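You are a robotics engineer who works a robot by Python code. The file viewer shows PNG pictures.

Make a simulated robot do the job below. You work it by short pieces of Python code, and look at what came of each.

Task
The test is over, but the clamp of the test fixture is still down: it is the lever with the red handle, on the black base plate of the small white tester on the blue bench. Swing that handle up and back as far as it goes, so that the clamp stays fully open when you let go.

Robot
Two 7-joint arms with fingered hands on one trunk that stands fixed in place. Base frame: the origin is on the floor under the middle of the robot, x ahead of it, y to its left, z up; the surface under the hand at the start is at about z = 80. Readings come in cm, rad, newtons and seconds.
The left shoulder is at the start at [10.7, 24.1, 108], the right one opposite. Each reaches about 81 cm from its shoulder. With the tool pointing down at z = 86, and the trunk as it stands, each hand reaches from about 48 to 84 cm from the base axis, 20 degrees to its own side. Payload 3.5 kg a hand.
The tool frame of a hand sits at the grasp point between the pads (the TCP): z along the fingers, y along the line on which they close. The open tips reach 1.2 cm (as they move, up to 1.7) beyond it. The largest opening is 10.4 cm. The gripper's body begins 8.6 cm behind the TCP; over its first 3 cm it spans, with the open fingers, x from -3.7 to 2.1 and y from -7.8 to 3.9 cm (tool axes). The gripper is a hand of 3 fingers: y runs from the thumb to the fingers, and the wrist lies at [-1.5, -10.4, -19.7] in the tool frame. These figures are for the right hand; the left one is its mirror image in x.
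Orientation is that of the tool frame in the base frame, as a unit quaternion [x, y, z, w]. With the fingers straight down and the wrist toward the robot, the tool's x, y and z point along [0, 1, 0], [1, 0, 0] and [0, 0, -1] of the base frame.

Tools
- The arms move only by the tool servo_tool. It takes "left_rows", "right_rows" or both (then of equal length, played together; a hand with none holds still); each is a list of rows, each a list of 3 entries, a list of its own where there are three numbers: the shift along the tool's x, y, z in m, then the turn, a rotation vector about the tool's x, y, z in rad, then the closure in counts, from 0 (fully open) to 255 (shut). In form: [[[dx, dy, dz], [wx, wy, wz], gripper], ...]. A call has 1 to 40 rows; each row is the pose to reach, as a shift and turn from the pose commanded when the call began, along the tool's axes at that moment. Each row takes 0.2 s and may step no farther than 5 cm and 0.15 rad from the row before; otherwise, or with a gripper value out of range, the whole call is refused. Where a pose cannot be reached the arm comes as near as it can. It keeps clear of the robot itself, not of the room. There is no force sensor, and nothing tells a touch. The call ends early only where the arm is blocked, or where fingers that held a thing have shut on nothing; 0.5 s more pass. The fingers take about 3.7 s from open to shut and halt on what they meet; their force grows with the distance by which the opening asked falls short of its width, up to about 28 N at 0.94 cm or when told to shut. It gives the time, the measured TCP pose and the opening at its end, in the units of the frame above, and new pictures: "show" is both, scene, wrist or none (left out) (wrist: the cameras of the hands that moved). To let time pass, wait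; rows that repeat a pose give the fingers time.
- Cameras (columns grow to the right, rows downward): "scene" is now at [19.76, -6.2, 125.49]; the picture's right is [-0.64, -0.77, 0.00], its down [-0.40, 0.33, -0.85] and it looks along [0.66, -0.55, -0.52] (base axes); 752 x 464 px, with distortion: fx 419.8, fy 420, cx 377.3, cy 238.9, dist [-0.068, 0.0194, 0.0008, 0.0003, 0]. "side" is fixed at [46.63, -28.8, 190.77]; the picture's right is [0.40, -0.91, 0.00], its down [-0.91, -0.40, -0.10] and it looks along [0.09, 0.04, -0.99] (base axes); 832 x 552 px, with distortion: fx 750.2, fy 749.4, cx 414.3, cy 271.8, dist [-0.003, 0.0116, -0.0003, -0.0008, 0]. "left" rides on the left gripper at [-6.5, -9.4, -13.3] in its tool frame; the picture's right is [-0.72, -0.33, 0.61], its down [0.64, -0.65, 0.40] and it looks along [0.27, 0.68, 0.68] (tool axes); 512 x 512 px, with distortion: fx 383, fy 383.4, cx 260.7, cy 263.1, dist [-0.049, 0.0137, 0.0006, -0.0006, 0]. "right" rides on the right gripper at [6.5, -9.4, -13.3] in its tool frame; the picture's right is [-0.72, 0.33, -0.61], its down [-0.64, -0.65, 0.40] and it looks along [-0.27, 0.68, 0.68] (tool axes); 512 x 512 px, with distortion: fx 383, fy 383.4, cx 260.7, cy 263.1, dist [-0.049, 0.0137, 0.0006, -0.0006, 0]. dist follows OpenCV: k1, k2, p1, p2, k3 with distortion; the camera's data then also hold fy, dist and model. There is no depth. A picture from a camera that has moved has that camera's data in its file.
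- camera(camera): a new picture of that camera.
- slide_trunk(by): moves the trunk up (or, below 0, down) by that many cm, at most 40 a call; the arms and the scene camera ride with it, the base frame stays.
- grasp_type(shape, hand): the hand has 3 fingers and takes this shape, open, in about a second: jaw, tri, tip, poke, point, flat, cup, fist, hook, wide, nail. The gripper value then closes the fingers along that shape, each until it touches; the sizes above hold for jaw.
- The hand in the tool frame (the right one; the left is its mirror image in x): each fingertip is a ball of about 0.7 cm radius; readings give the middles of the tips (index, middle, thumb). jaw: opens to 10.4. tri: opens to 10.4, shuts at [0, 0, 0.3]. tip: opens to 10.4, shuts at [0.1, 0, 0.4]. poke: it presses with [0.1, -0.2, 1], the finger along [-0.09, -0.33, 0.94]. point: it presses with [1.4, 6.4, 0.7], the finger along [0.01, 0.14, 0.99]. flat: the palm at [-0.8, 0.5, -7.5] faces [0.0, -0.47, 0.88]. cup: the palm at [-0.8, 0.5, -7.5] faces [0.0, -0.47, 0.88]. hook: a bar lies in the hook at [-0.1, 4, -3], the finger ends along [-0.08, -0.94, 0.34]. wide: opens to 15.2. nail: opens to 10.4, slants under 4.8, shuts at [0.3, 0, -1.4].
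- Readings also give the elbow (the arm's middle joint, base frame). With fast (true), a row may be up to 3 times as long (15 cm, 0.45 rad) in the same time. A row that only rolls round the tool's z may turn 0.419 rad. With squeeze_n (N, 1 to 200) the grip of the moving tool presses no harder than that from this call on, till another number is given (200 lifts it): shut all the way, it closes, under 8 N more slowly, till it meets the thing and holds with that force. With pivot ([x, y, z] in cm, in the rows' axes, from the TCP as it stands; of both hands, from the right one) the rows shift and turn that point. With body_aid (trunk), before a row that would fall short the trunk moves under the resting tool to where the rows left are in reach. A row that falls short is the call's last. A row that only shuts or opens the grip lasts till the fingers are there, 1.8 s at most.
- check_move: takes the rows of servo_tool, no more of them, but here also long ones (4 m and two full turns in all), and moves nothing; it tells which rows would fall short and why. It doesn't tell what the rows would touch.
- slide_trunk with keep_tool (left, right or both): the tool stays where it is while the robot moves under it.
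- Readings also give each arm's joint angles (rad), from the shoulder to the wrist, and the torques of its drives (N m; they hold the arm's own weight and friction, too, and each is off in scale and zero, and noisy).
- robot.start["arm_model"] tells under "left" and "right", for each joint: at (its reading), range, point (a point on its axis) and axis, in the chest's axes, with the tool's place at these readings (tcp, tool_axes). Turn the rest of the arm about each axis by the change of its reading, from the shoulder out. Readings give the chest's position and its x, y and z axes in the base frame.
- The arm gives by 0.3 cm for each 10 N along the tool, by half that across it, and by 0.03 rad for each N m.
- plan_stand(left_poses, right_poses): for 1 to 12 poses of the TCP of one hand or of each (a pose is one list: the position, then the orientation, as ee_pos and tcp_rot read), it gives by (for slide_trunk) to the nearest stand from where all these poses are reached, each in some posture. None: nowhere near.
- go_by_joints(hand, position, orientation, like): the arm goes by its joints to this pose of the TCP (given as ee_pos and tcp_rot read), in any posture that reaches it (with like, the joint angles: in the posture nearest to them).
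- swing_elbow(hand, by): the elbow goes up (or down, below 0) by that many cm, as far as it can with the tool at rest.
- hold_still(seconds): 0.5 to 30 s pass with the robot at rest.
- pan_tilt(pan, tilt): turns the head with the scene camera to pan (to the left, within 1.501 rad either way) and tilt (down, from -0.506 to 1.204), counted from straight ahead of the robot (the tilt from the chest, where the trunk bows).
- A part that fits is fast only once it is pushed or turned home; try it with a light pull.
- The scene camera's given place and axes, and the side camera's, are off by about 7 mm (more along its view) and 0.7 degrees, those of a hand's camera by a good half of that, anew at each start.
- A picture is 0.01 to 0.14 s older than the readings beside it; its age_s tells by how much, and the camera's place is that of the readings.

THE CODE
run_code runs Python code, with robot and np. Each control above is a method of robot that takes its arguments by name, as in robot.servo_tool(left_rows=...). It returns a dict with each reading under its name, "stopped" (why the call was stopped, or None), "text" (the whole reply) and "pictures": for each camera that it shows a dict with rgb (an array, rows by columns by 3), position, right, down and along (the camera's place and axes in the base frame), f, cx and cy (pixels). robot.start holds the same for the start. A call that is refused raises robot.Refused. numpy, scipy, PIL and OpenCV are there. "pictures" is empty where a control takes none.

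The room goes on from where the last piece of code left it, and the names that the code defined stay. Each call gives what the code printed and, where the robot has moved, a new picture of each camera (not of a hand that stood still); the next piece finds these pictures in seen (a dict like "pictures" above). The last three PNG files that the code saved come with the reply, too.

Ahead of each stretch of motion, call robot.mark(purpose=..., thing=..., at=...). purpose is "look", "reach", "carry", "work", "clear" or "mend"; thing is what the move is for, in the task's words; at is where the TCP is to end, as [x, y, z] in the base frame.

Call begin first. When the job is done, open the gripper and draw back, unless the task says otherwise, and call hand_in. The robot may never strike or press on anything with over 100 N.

Request:
begin()

```text
The code runs in /workdir/runs/start0.
time: 0.0
left_ee_pos: [40.53, -5.69, 128.14]
left_tcp_rot: [0.707, 0.708, 0.0, -0.001]
left_width: 10.35
left_shape: jaw
left_fingertips: [[-0.65, 5.8, 0.28], [1.11, 5.95, 0.43], [0.03, -5.93, 0.19]]
left_joint angles: [2.702, -0.089, -1.173, 1.098, 1.623, -2.011, 1.246]
left_joint torques: [9.02, 5.32, 3.2, -2.5, -0.47, 0.12, -0.03]
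left_elbow: [29.04, 18.84, 131.97]
right_ee_pos: [38.76, -41.2, 128.81]
right_tcp_rot: [0.707, 0.707, 0.0, 0.0]
right_width: 10.36
right_shape: jaw
right_fingertips: [[0.54, 5.83, 0.28], [-1.06, 5.85, 0.38], [-0.04, -5.95, 0.19]]
right_joint angles: [0.426, 2.244, 0.602, 1.407, 2.154, -1.684, 0.225]
right_joint torques: [4.29, 8.12, 2.79, -1.94, -0.17, 0.7, 0.14]
right_elbow: [9.29, -46.32, 128.26]
trunk travel left (down, up): [-17.9, 57.5]
chest position: [8.74, -0.03, 108.54]
chest axes: [[0.9697, 0.0, -0.2442], [0.0, 1.0, 0.0], [0.2442, 0.0, 0.9697]]
head pan, tilt: [-0.695, 0.546]
at 0 s; pictures: scene, right, left, side
```

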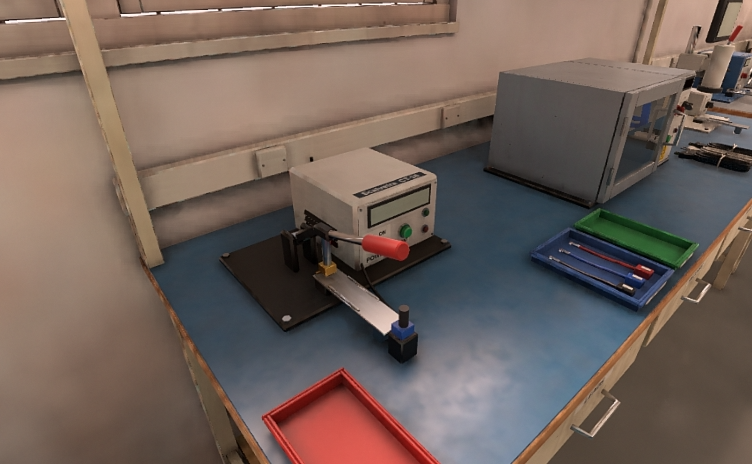

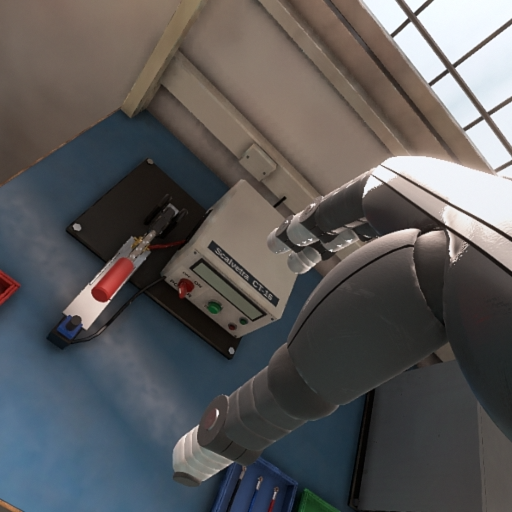

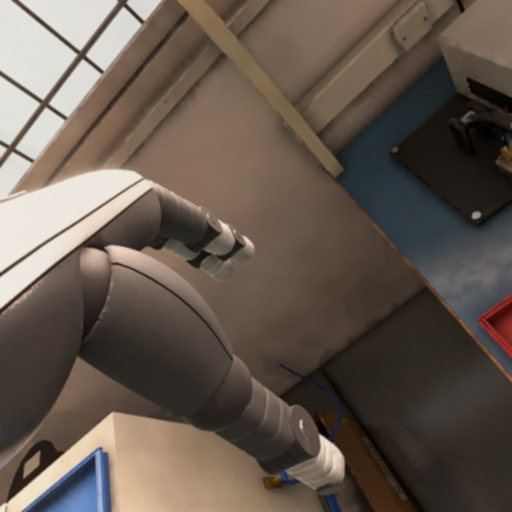

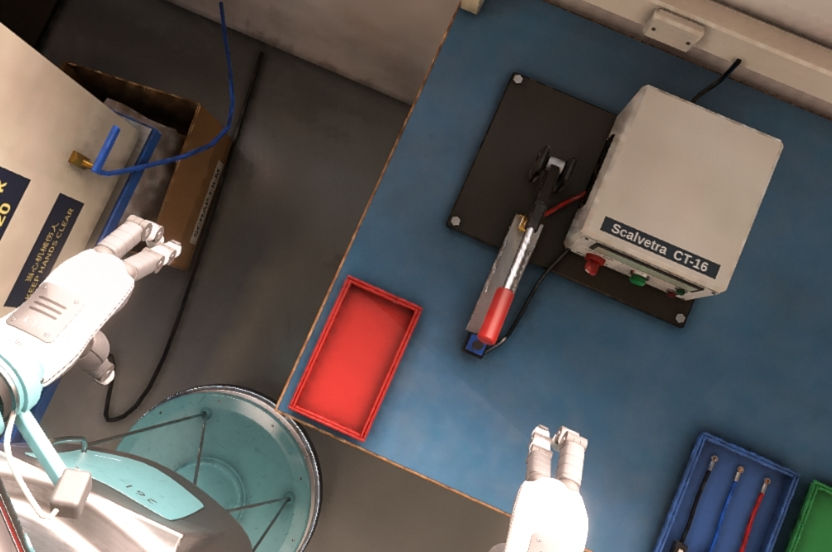

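```python
from PIL import Image
import cv2
S=robot.start
print(S.keys())
P=S['pictures']
for k,v in P.items():
    print(k,{a:(b if a!='rgb' else b.shape) for a,b in v.items()})
def crop(p,box,s,name):
    im=Image.fromarray(p['rgb']).crop(box)
    im=im.resize((im.width*s,im.height*s),Image.BICUBIC); im.save(name)
crop(P['scene'],(260,190,440,370),6,'a.png')
crop(P['side'],(440,120,620,370),5,'b.png')
crop(P['right'],(40,170,220,360),6,'c.png')
print(S['arm_model'])
```

```text
dict_keys(['stopped', 'text', 'time', 'left_ee_pos', 'left_tcp_rot', 'left_width', 'left_shape', 'left_fingertips', 'left_joint angles', 'left_joint torques', 'left_elbow', 'right_ee_pos', 'right_tcp_rot', 'right_width', 'right_shape', 'right_fingertips', 'right_joint angles', 'right_joint torques', 'right_elbow', 'trunk travel left (down, up)', 'chest position', 'chest axes', 'head pan, tilt', 'pictures', 'arm_model'])
scene {'position': array([ 19.76,  -6.2 , 125.49]), 'right': array([-0.6404, -0.768 ,  0.    ]), 'down': array([-0.3992,  0.3329, -0.8543]), 'along': array([ 0.6561, -0.5471, -0.5198]), 'f': 419.8, 'cx': 377.3, 'cy': 238.9, 'fy': 420.0, 'dist': array([-0.068 ,  0.0194,  0.0008,  0.0003,  0.    ]), 'model': 'radial', 'age_s': 0.028, 'rgb': (464, 752, 3)}
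right {'position': array([ 29.48, -34.83, 142.15]), 'right': array([ 0.3264, -0.7193,  0.6132]), 'down': array([-0.6525, -0.6408, -0.4044]), 'along': array([ 0.6839, -0.2683, -0.6786]), 'f': 383.0, 'cx': 260.7, 'cy': 263.1, 'fy': 383.4, 'dist': array([-0.049 ,  0.0137,  0.0006, -0.0006,  0.    ]), 'model': 'radial', 'age_s': 0.053, 'rgb': (512, 512, 3)}
left {'position': array([ 31.22, -12.24, 141.41]), 'right': array([-0.3261, -0.7189, -0.6139]), 'down': array([-0.6522,  0.6411, -0.4044]), 'along': array([ 0.6843,  0.2686, -0.678 ]), 'f': 383.0, 'cx': 260.7, 'cy': 263.1, 'fy': 383.4, 'dist': array([-0.049 ,  0.0137,  0.0006, -0.0006,  0.    ]), 'model': 'radial', 'age_s': 0.042, 'rgb': (512, 512, 3)}
side {'position': array([ 46.63, -28.8 , 190.77]), 'right': array([ 0.4044, -0.9146,  0.    ]), 'down': array([-0.9098, -0.4023, -0.1024]), 'along': array([ 0.0936,  0.0414, -0.9947]), 'f': 750.2, 'cx': 414.3, 'cy': 271.8, 'fy': 749.4, 'dist': array([-0.003 ,  0.0116, -0.0003, -0.0008,  0.    ]), 'model': 'radial', 'age_s': 0.058, 'rgb': (552, 832, 3)}
{'left': {'at': [2.70177, -0.08814, -1.17304, 1.09799, 1.62263, -2.0101, 1.24617], 'range': [[-1.15192, 2.96706], [-0.40143, 2.56563], [-2.56563, 2.56563], [0.03491, 2.51327], [-2.86234, 2.86234], [-2.00713, 2.00713], [-3.00197, 3.00197]], 'point': [[2.0, 17.35, 0.0], [2.0, 24.05, 0.0], [5.84, 23.26, 8.16], [13.69, 18.76, 27.45], [13.94, 12.09, 34.01], [11.11, -4.14, 43.33], [15.39, -4.14, 39.88]], 'axis': [[0.0, -1.0, 0.0], [-0.9048, 0.0, 0.4258], [-0.4241, 0.088, -0.9013], [0.8197, -0.3858, -0.4234], [0.1496, 0.8577, -0.4919], [-0.5947, -0.3194, -0.7378], [-0.7785, -0.0001, 0.6276]], 'slides': [False, False, False, False, False, False, False], 'tcp': [26.05, -5.65, 26.75], 'tool_axes': [[-0.0003, 1.0, -0.0003], [0.9698, 0.0004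, 0.2441], [0.2441, -0.0002, -0.9698]]}, 'right': {'at': [0.42499, 2.24519, 0.60196, 1.40743, 2.15286, -1.68494, 0.22515], 'range': [[-1.15192, 2.96706], [-0.40143, 2.56563], [-2.56563, 2.56563], [0.03491, 2.51327], [-2.86234, 2.86234], [-2.00713, 2.00713], [-3.00197, 3.00197]], 'point': [[2.0, -17.35, 0.0], [2.0, -24.05, 0.0], [-0.33, -31.12, 5.15], [-4.13, -46.6, 19.29], [-0.5, -47.0, 27.91], [9.32, -42.8, 43.54], [13.61, -42.8, 40.08]], 'axis': [[0.0, -1.0, 0.0], [-0.911, 0.0, -0.4123], [-0.2574, -0.7811, 0.5688], [-0.7814, 0.5146, 0.3531], [0.5191, 0.2218, 0.8254], [0.1401, -0.9748, 0.1738], [0.7786, 0.0, -0.6275]], 'slides': [False, False, False, False, False, False, False], 'tcp': [24.27, -41.29, 26.96], 'tool_axes': [[0.0, 1.0, 0.0], [0.9697, 0.0, 0.2442], [0.2442, 0.0, -0.9697]]}}
at 0 s; pictures: a.png, b.png, c.png
```

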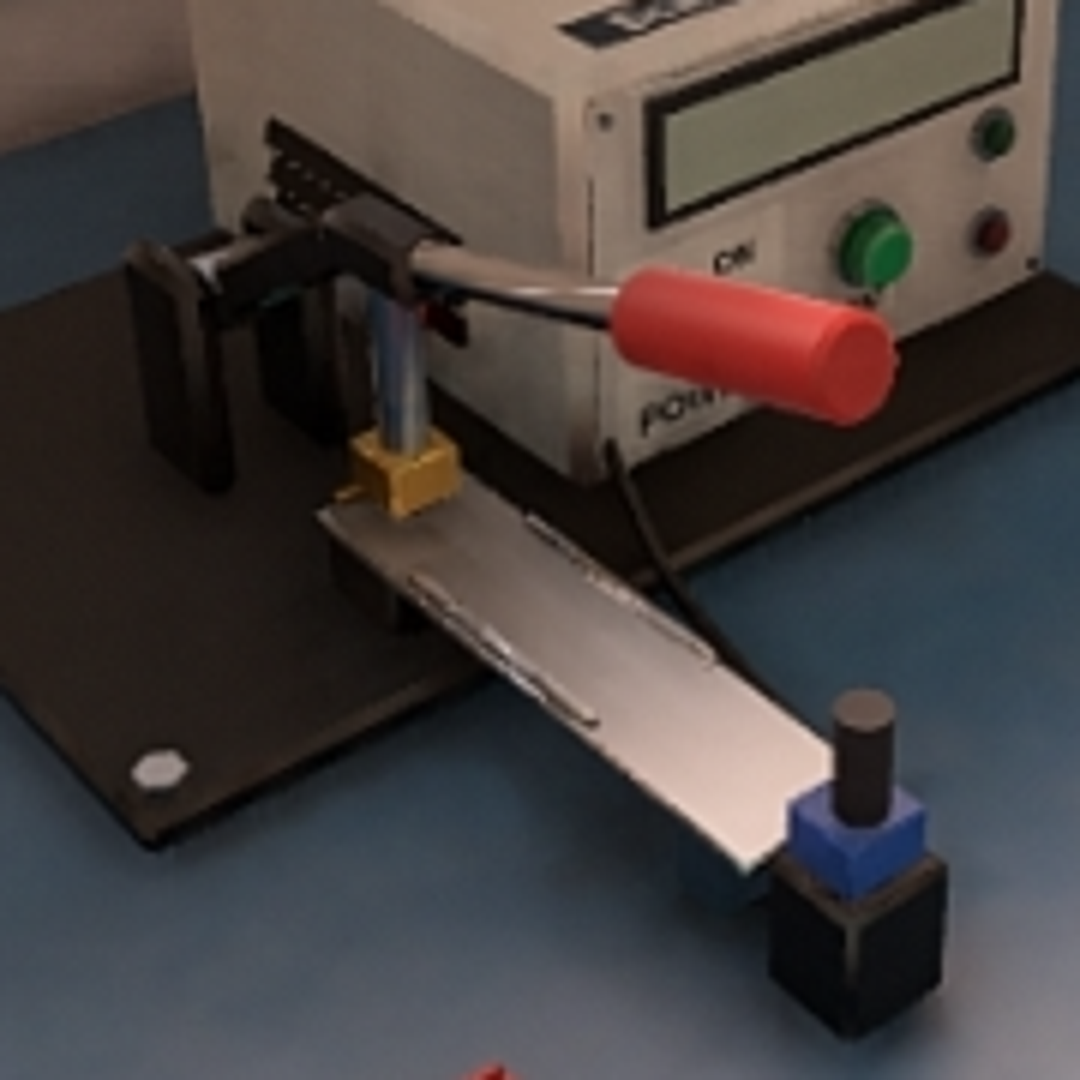

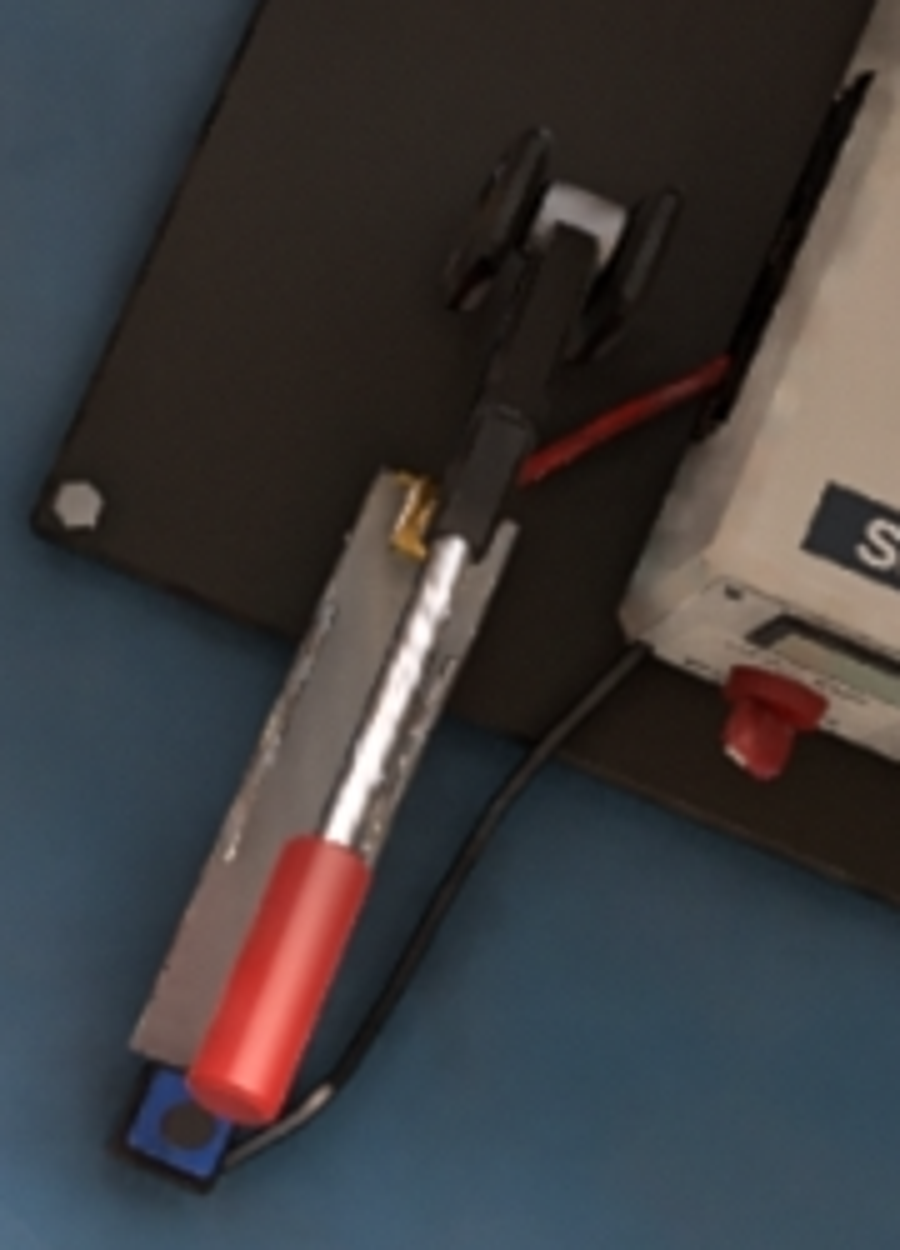

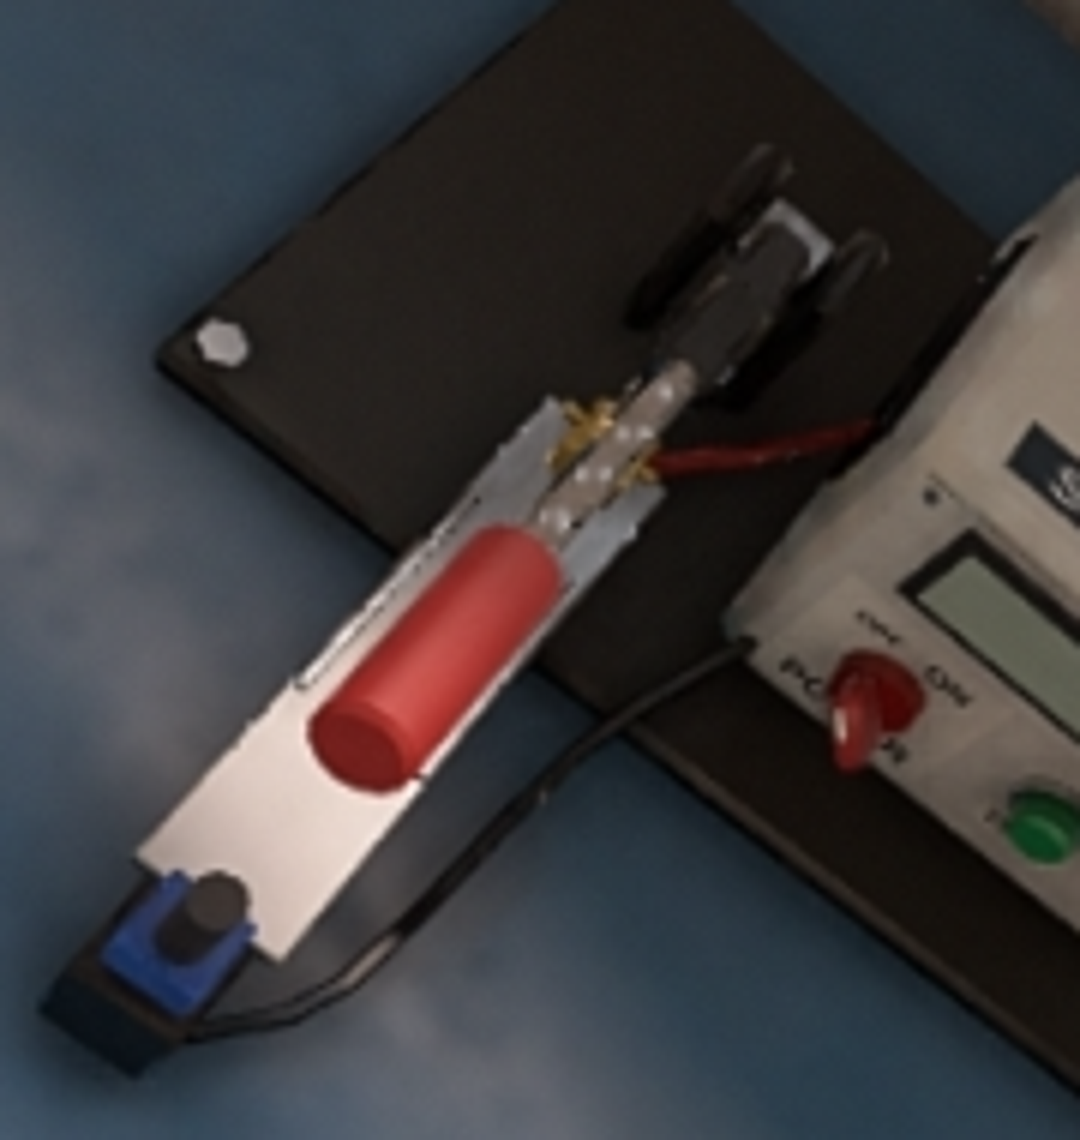

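```python
def ray(p,u,v):
    K=np.array([[p['f'],0,p['cx']],[0,p.get('fy',p['f']),p['cy']],[0,0,1]])
    x=cv2.undistortPoints(np.array([[[u,v]]],float),K,np.array(p['dist'],float))[0,0]
    d=x[0]*np.array(p['right'])+x[1]*np.array(p['down'])+np.array(p['along'])
    return np.array(p['position'],float),d/np.linalg.norm(d)
def proj(p,X):
    X=np.atleast_2d(np.array(X,float))-p['position']
    c=np.stack([X@p['right'],X@p['down'],X@p['along']],1)
    K=np.array([[p['f'],0,p['cx']],[0,p.get('fy',p['f']),p['cy']],[0,0,1]])
    return cv2.projectPoints(c,np.zeros(3),np.zeros(3),K,np.array(p['dist'],float))[0][:,0]
def tri(obs):
    A=np.zeros((3,3));b=np.zeros(3);R=[]
    for p,u,v in obs:
        o,d=ray(p,u,v);M=np.eye(3)-np.outer(d,d);A+=M;b+=M@o;R.append((o,M))
    X=np.linalg.solve(A,b)
    return X.round(2),[round(float(np.linalg.norm(M@(X-o))),2) for o,M in R]
def sc(u,v):return (P['scene'],260+(u+.5)/6-.5,190+(v+.5)/6-.5)
def si(u,v):return (P['side'],440+(u+.5)/5-.5,120+(v+.5)/5-.5)
def ri(u,v):return (P['right'],40+(u+.5)/6-.5,170+(v+.5)/6-.5)
print('end',tri([sc(858,366),si(230,1100),ri(357,750)]))
print('redstart',tri([sc(630,311),si(335,855),ri(520,560)]))
print('rod start',tri([sc(415,265),si(455,540),ri(682,378)]))
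print('screw',tri([sc(160,768),si(78,504),ri(222,342)]))
print('knob',tri([sc(863,708),si(187,1127),ri(217,899)]))
print('hinge',tri([sc(212,268),si(580,222),ri(787,240)]))
print('plate corner',tri([sc(747,870),si(133,1046),ri(135,857)]))
crop(P['left'],(412,60,512,190),9,'a.png')
def cropg(p,box,s,name,g=0.55):
    a=(255*(p['rgb']/255.)**g).astype(np.uint8)
    im=Image.fromarray(a).crop(box)
    im=im.resize((im.width*s,im.height*s),Image.BICUBIC); im.save(name)
cropg(P['left'],(432,80,512,190),10,'a.png')
cropg(P['scene'],(270,205,350,285),13,'b.png')
cropg(P['side'],(510,135,590,235),11,'c.png')
```

```text
end (array([ 51.3 , -36.04,  97.81]), [0.49, 0.35, 0.72])
redstart (array([ 58.35, -36.02,  95.81]), [0.33, 0.57, 0.69])
rod start (array([ 67.6 , -36.08,  92.83]), [0.4, 0.37, 0.65])
screw (array([ 66.26, -26.31,  82.34]), [0.58, 0.4, 0.84])
knob (array([ 50.65, -35.95,  89.25]), [0.51, 0.38, 0.77])
hinge (array([ 78.38, -35.95,  87.84]), [0.32, 0.55, 0.65])
plate corner (array([ 52.27, -33.97,  84.43]), [0.56, 0.4, 0.82])
at 0 s; pictures: a.png, b.png, c.png
```

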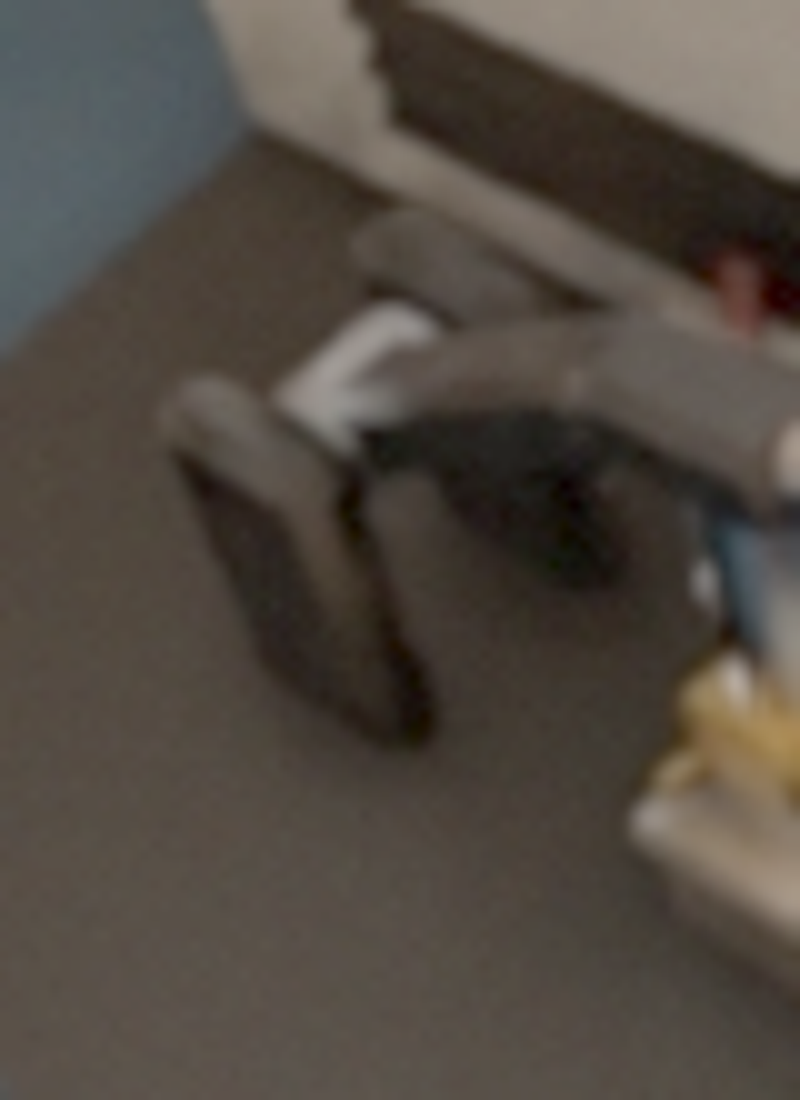

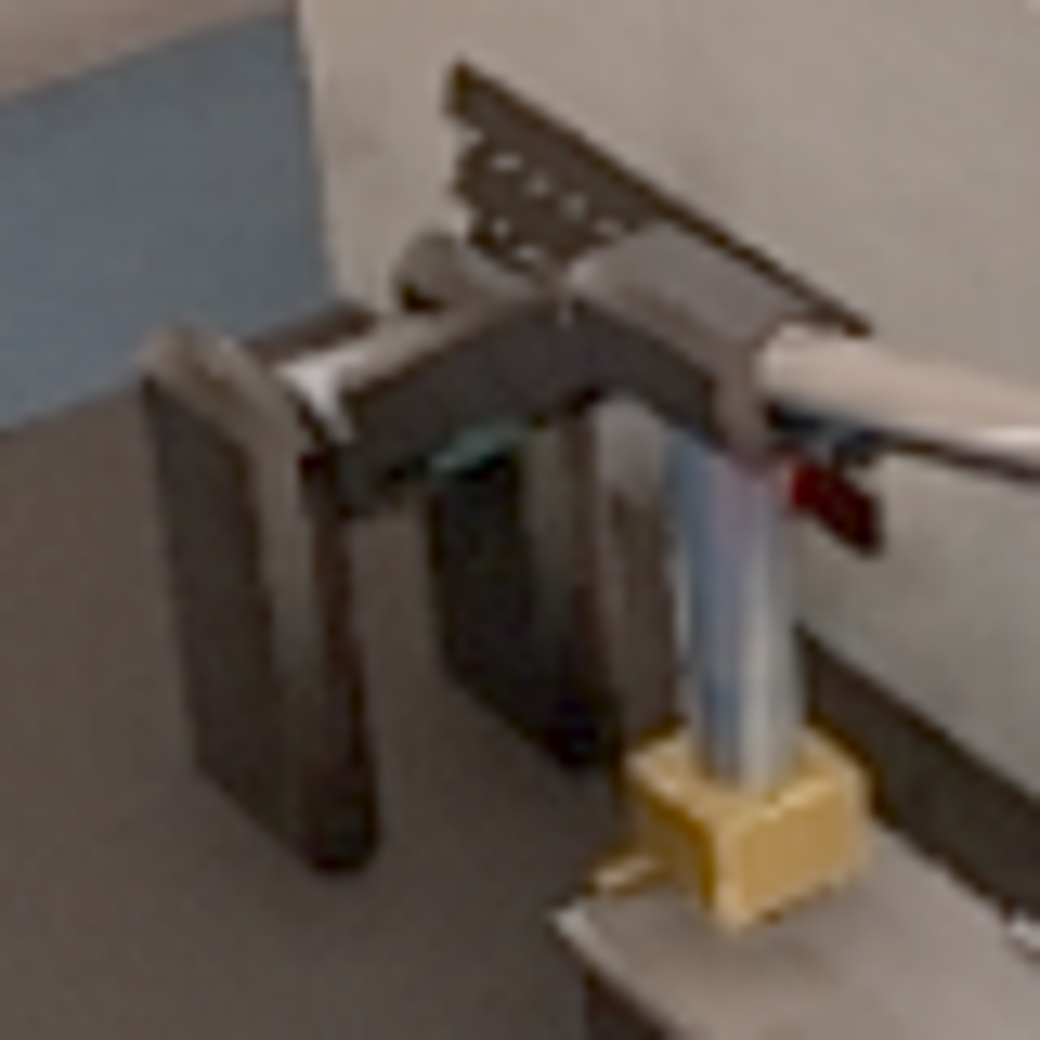

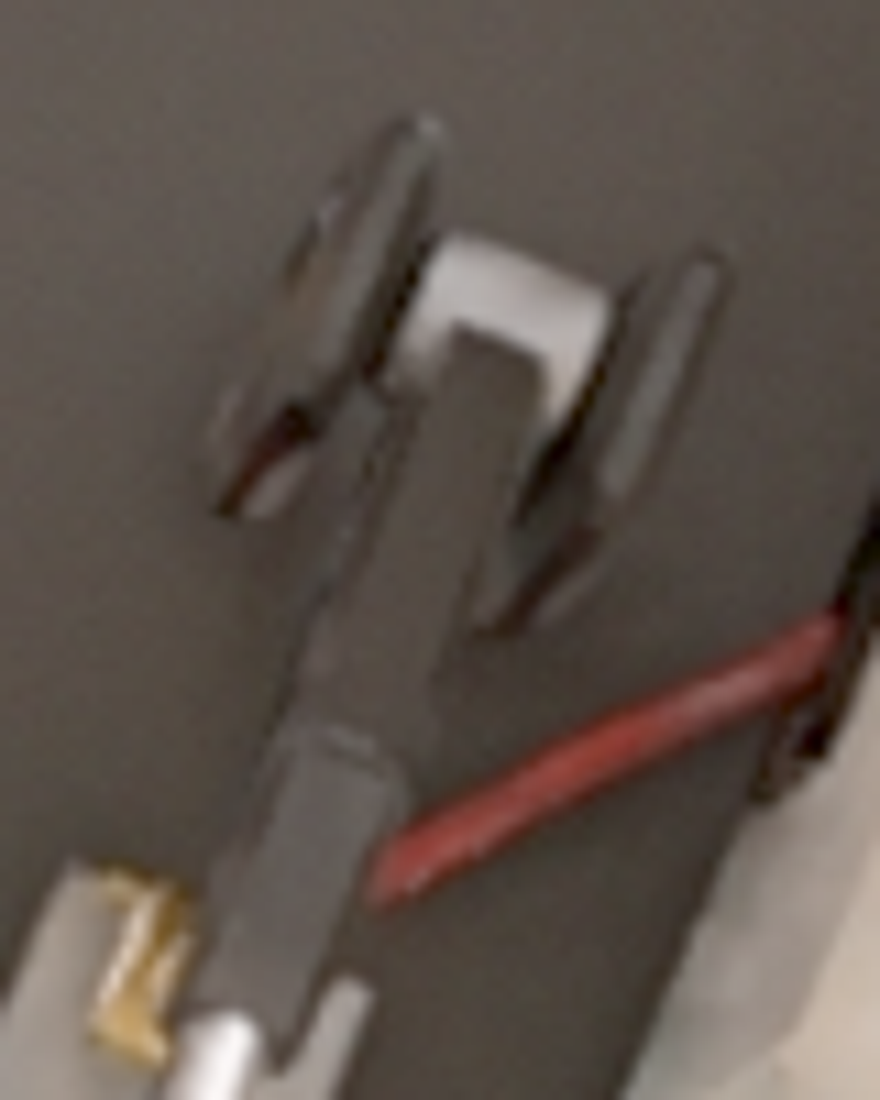

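```python
cropg(P['scene'],(200,130,470,464),4,'a.png',0.7)
cropg(P['side'],(270,0,800,460),2,'b.png',0.7)
cropg(P['right'],(0,100,340,380),4,'c.png',0.7)
```

```text
at 0 s; pictures: a.png, b.png, c.png
```

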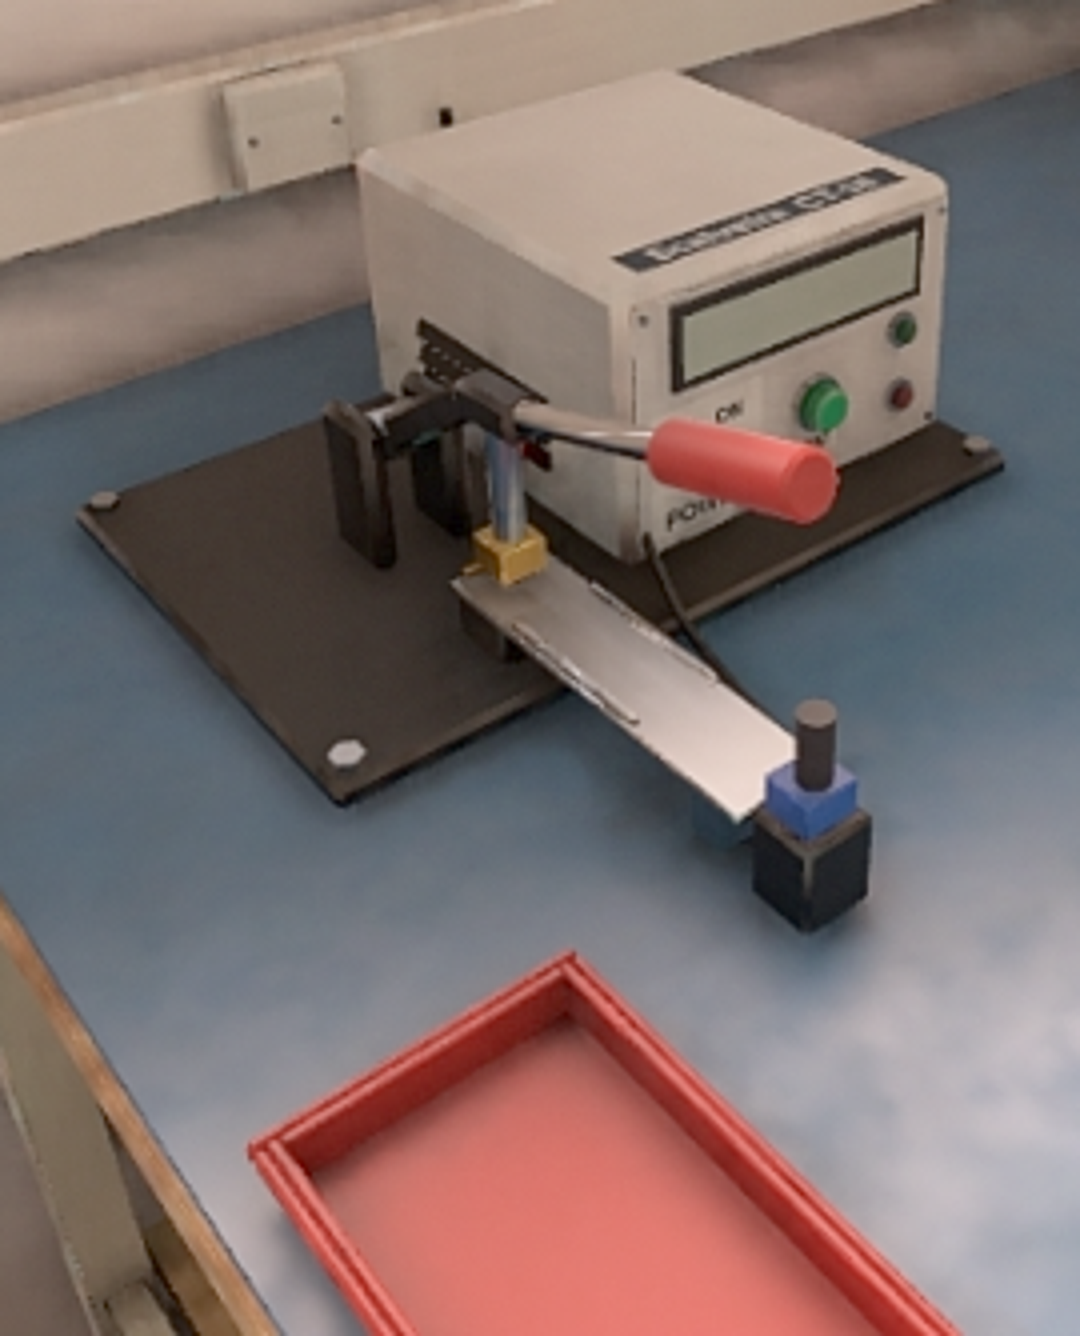

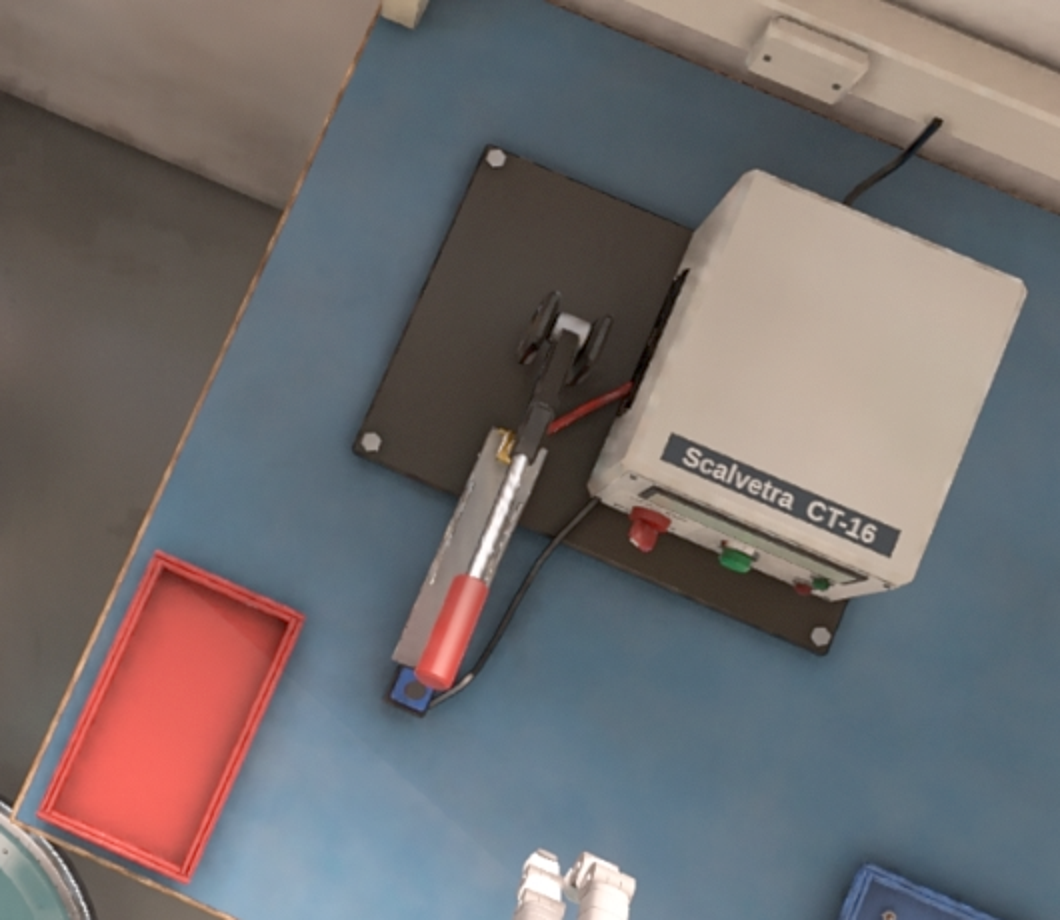

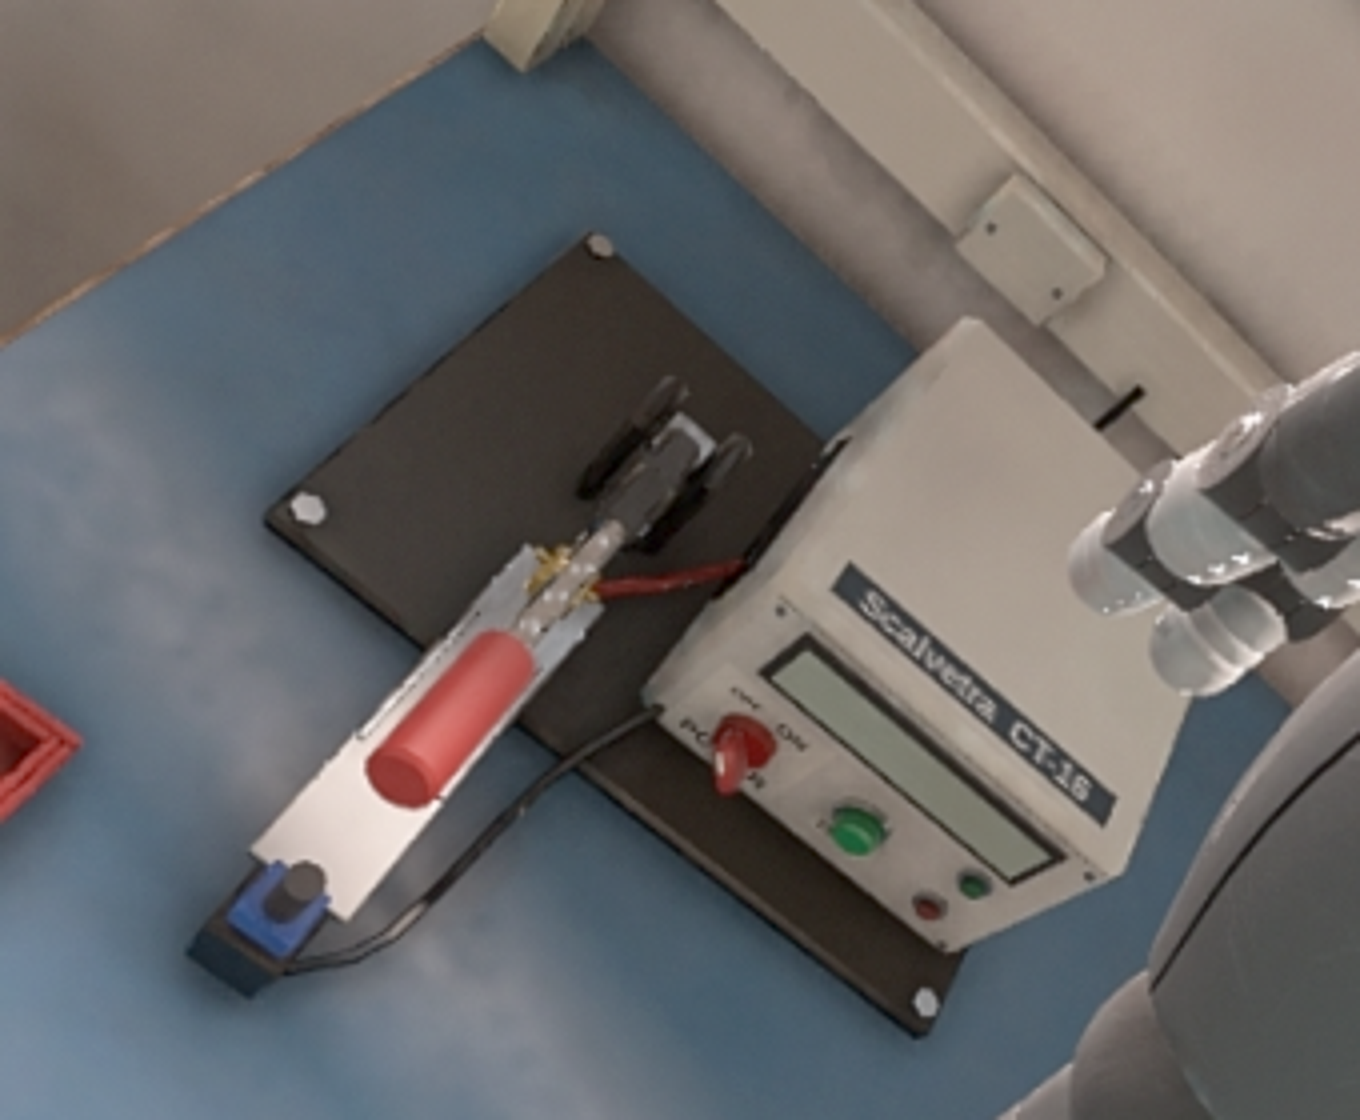

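```python
cropg(P['left'],(312,0,512,360),4,'d.png',0.7)
```

```text
at 0 s; pictures: d.png
```

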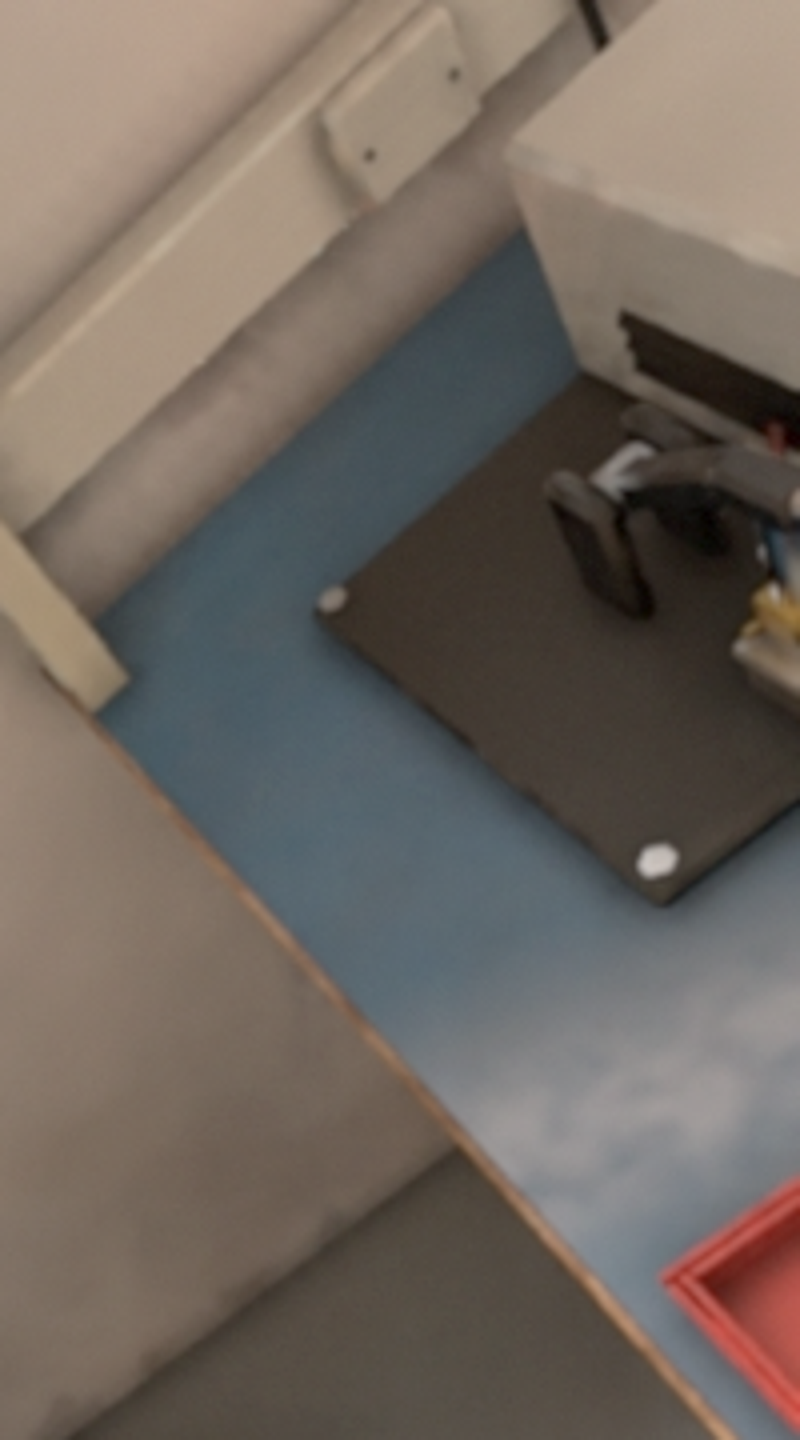

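```python
from scipy.optimize import least_squares
from scipy.spatial.transform import Rotation as Rot
def mk(cam,x0,y0,s): return lambda u,v:(cam,x0+(u+.5)/s-.5,y0+(v+.5)/s-.5)
A=mk('scene',200,130,4);B=mk('side',270,0,2);C=mk('right',0,100,4);D=mk('left',312,0,4)
a=mk('scene',260,190,6);b=mk('side',440,120,5);c=mk('right',40,170,6)
L={
'screwFL':[A(346,753),B(371,441),C(308,508),D(657,860)],
'screwBL':[A(104,499),B(496,157),C(600,245),D(332,599)],
'screwFR':[A(977,442),B(821,636),C(926,1002)],
'sock1':[A(253,142),B(767,58),C(991,228),D(370,155)],
'sock2':[A(337,120),B(836,87),C(1057,293),D(454,74)],
'trayL':[A(249,1149),B(157,550),D(661,1279)],
'trayR':[A(573,952),B(304,616),C(82,742)],
'lab1':[A(611,258),B(671,433),C(849,562)],
'lab2':[A(635,273),B(661,460),C(832,589)],
'lab3':[A(907,177),B(891,558),C(1103,827)],
'lab4':[A(884,166),B(901,530),C(1116,800)],
'post':[B(413,29),C(524,72),D(130,680)],
'knob':[a(863,708),b(187,1127),c(217,899)],
'pc':[a(747,870),b(133,1046),c(135,857)],
'pc2':[a(318,514),b(384,466),c(553,396),D(733,650)],
'end':[a(858,366),b(230,1100),c(357,750)],
}
cams=['scene','side','right','left']
def adj(p,e):
    R=Rot.from_rotvec(e[3:]).as_matrix();q=dict(p)
    q['position']=p['position']+e[:3]
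    for k in('right','down','along'):q[k]=R@p[k]
    return q
X0=np.array([tri([(P[c_],u,v) for c_,u,v in o])[0] for o in L.values()])
def res(x):
    E=x[:24].reshape(4,6);X=x[24:].reshape(-1,3)
    Q={k:adj(P[k],E[i]) for i,k in enumerate(cams)}
    r=[]
    for Xi,o in zip(X,L.values()):
        for c_,u,v in o: r+=list((proj(Q[c_],Xi)[0]-[u,v])/0.4)
    for i,k in enumerate(cams):
        s=1 if i<2 else .55
        r+=list(E[i,:3]/(0.5*s))+list(E[i,3:]/(np.radians(.45)*s))
    return np.array(r)
sol=least_squares(res,np.r_[np.zeros(24),X0.ravel()])
E=sol.x[:24].reshape(4,6);print(E.round(3),sol.cost)
Q={k:adj(P[k],E[i]) for i,k in enumerate(cams)}
for k,X in zip(L,sol.x[24:].reshape(-1,3)):print(k,X.round(2))
def T(o):return tri([(Q[c_],u,v) for c_,u,v in o])
print('redstart',T([a(630,311),b(335,855),c(520,560)]))
print('rod',T([a(415,265),b(455,540),c(682,378)]))
d2=mk('left',432,80,10);a2=mk('scene',270,205,13);b2=mk('side',510,135,11)
print('hinge',T([d2(365,385),b2(495,345),c(783,245)]))
print('postL top',T([d2(250,440),a2(225,385),b2(380,240)]))
print('tester TL',T([A(362,155),B(752,171),C(968,318),D(508,152)]))
print('tester FL',T([A(625,305),B(617,465),C(775,590)]))
```

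```text
[[ 0.478  0.262 -0.067  0.007 -0.007 -0.001]
 [ 0.215  0.239 -0.052  0.005 -0.002 -0.002]
 [-0.147 -0.064 -0.086 -0.004  0.004  0.   ]
 [-0.063 -0.088  0.121  0.    -0.001  0.001]] 19.947955992927664
screwFL [ 66.75 -25.97  81.93]
screwBL [ 90.37 -25.99  81.77]
screwFR [ 66.78 -61.59  81.66]
sock1 [ 99.41 -40.33  93.52]
sock2 [ 99.41 -45.32  93.51]
trayL [ 53.06 -14.93  82.08]
trayR [ 52.95 -26.7   82.23]
lab1 [ 72.61 -43.82  95.19]
lab2 [ 70.78 -43.85  95.18]
lab3 [ 70.79 -59.75  95.1 ]
lab4 [ 72.66 -59.82  95.02]
post [ 97.81 -16.2   80.28]
knob [ 50.99 -35.67  88.88]
pc [ 52.64 -33.67  84.04]
pc2 [ 70.93 -33.65  84.04]
end [ 51.63 -35.77  97.49]
redstart (array([ 58.7 , -35.75,  95.51]), [0.26, 0.22, 0.05])
rod (array([ 67.99, -35.8 ,  92.54]), [0.15, 0.08, 0.14])
hinge (array([ 78.36, -35.77,  87.74]), [0.13, 0.03, 0.14])
postL top (array([ 78.84, -33.88,  88.34]), [0.07, 0.07, 0.03])
tester TL (array([ 91.03, -42.14,  94.64]), [0.16, 0.14, 0.16, 0.1])
tester FL (array([ 69.23, -41.83,  94.85]), [0.1, 0.37, 0.27])
at 0 s; pictures: none, as the robot has not moved
```

```python
from PIL import ImageDraw
def over(p,box,s,lines,g=0.55):
    a_=(255*(p['rgb']/255.)**g).astype(np.uint8)
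    im=Image.fromarray(a_).crop(box);im=im.resize((im.width*s,im.height*s),Image.BICUBIC)
    d=ImageDraw.Draw(im)
    for X,col in lines:
        uv=(proj(p,X)+.5-np.array(box[:2]))*s-.5
        d.line([tuple(x) for x in uv],fill=col,width=1)
    return im
def circ(c0,ax,r):
    ax=np.array(ax,float);ax/=np.linalg.norm(ax)
    u=np.cross(ax,[.1,.2,1]);u/=np.linalg.norm(u);v=np.cross(ax,u)
    t=np.linspace(0,2*np.pi,40)
    return np.array(c0)+r*(np.outer(np.cos(t),u)+np.outer(np.sin(t),v))
H=np.array([78.3,-35.77,87.1])
ls=[(circ(H+[0,s*1.15,0],[0,1,0],1.1),'lime') for s in(-1,1)]+[([H+[0,3,0],H-[0,3,0]],'red')]
ims=[over(Q['scene'],(275,220,315,260),14,ls),over(Q['side'],(535,143,575,183),14,ls),over(Q['left'],(445,98,485,138),14,ls),over(Q['right'],(150,190,190,230),14,ls)]
W=Image.new('RGB',(1120,1120))
for i,im in enumerate(ims):W.paste(im,(560*(i%2),560*(i//2)))
W.save('a.png')
```

```text
at 0 s; pictures: a.png
```

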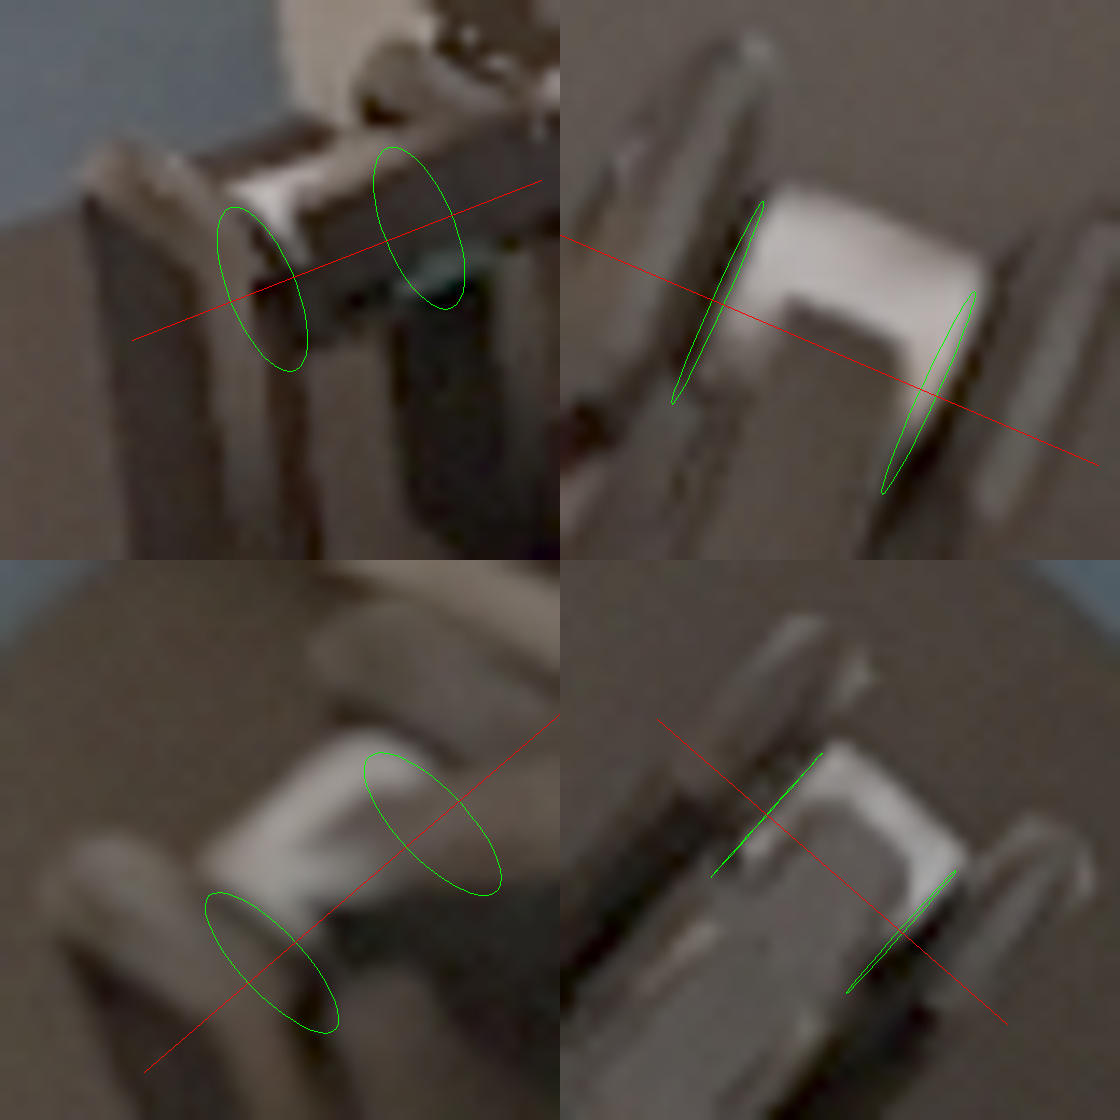

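```python
H=np.array([78.55,-35.77,87.2])
ls=[(circ(H+[0,s*1.1,0],[0,1,0],1.1),'lime') for s in(-1,1)]+[([H+[0,3,0],H-[0,3,0]],'red')]
ims=[over(Q['scene'],(275,220,315,260),14,ls),over(Q['side'],(535,143,575,183),14,ls),over(Q['left'],(445,98,485,138),14,ls),over(Q['right'],(150,190,190,230),14,ls)]
W=Image.new('RGB',(1120,1120))
for i,im in enumerate(ims):W.paste(im,(560*(i%2),560*(i//2)))
W.save('a.png')
E1=np.array([51.63,-35.77,97.49]);E0=np.array([58.7,-35.77,95.4])
ls=[(circ(E1,E1-E0,1.25),'lime'),(circ(E0,E1-E0,1.25),'lime')]
ims=[over(Q['scene'],(345,210,425,290),7,ls),over(Q['side'],(455,275,535,355),7,ls),over(Q['right'],(72,240,152,320),7,ls)]
W=Image.new('RGB',(1120,1120))
for i,im in enumerate(ims):W.paste(im,(560*(i%2),560*(i//2)))
W.save('b.png')
AM=S['arm_model']
def fk(q,hand='right',st=S):
    m=AM[hand];R=np.eye(3);t=np.zeros(3);pts=[];axs=[]
    for i in range(7):
        p=np.array(m['point'][i]);ax=np.array(m['axis'][i]);ax=ax/np.linalg.norm(ax)
        pts.append(R@p+t);axs.append(R@ax)
        Ri=Rot.from_rotvec(ax*(q[i]-m['at'][i])).as_matrix()
        t=t+R@(p-Ri@p);R=R@Ri
    Cx=np.array(st['chest axes']).T;c0=np.array(st['chest position'])
    return Cx@(R@np.array(m['tcp'])+t)+c0, Cx@R@np.array(m['tool_axes']).T, np.array(pts)@Cx.T+c0, np.array(axs)@Cx.T
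o=fk(S['right_joint angles']);print(o[0],o[1].round(3),o[2].round(1))
```

```text
[ 38.85339158 -41.31644596 128.7819591 ] [[-0.001  1.     0.002]
 [ 1.     0.001  0.002]
 [ 0.002  0.002 -1.   ]] [[ 10.7 -17.4 108.1]
 [ 10.7 -24.1 108.1]
 [  9.7 -31.2 113.6]
 [  9.4 -46.7 128.2]
 [ 15.  -47.1 135.7]
 [ 28.4 -42.9 148.5]
 [ 31.7 -42.9 144.1]]
at 0 s; pictures: a.png, b.png
```

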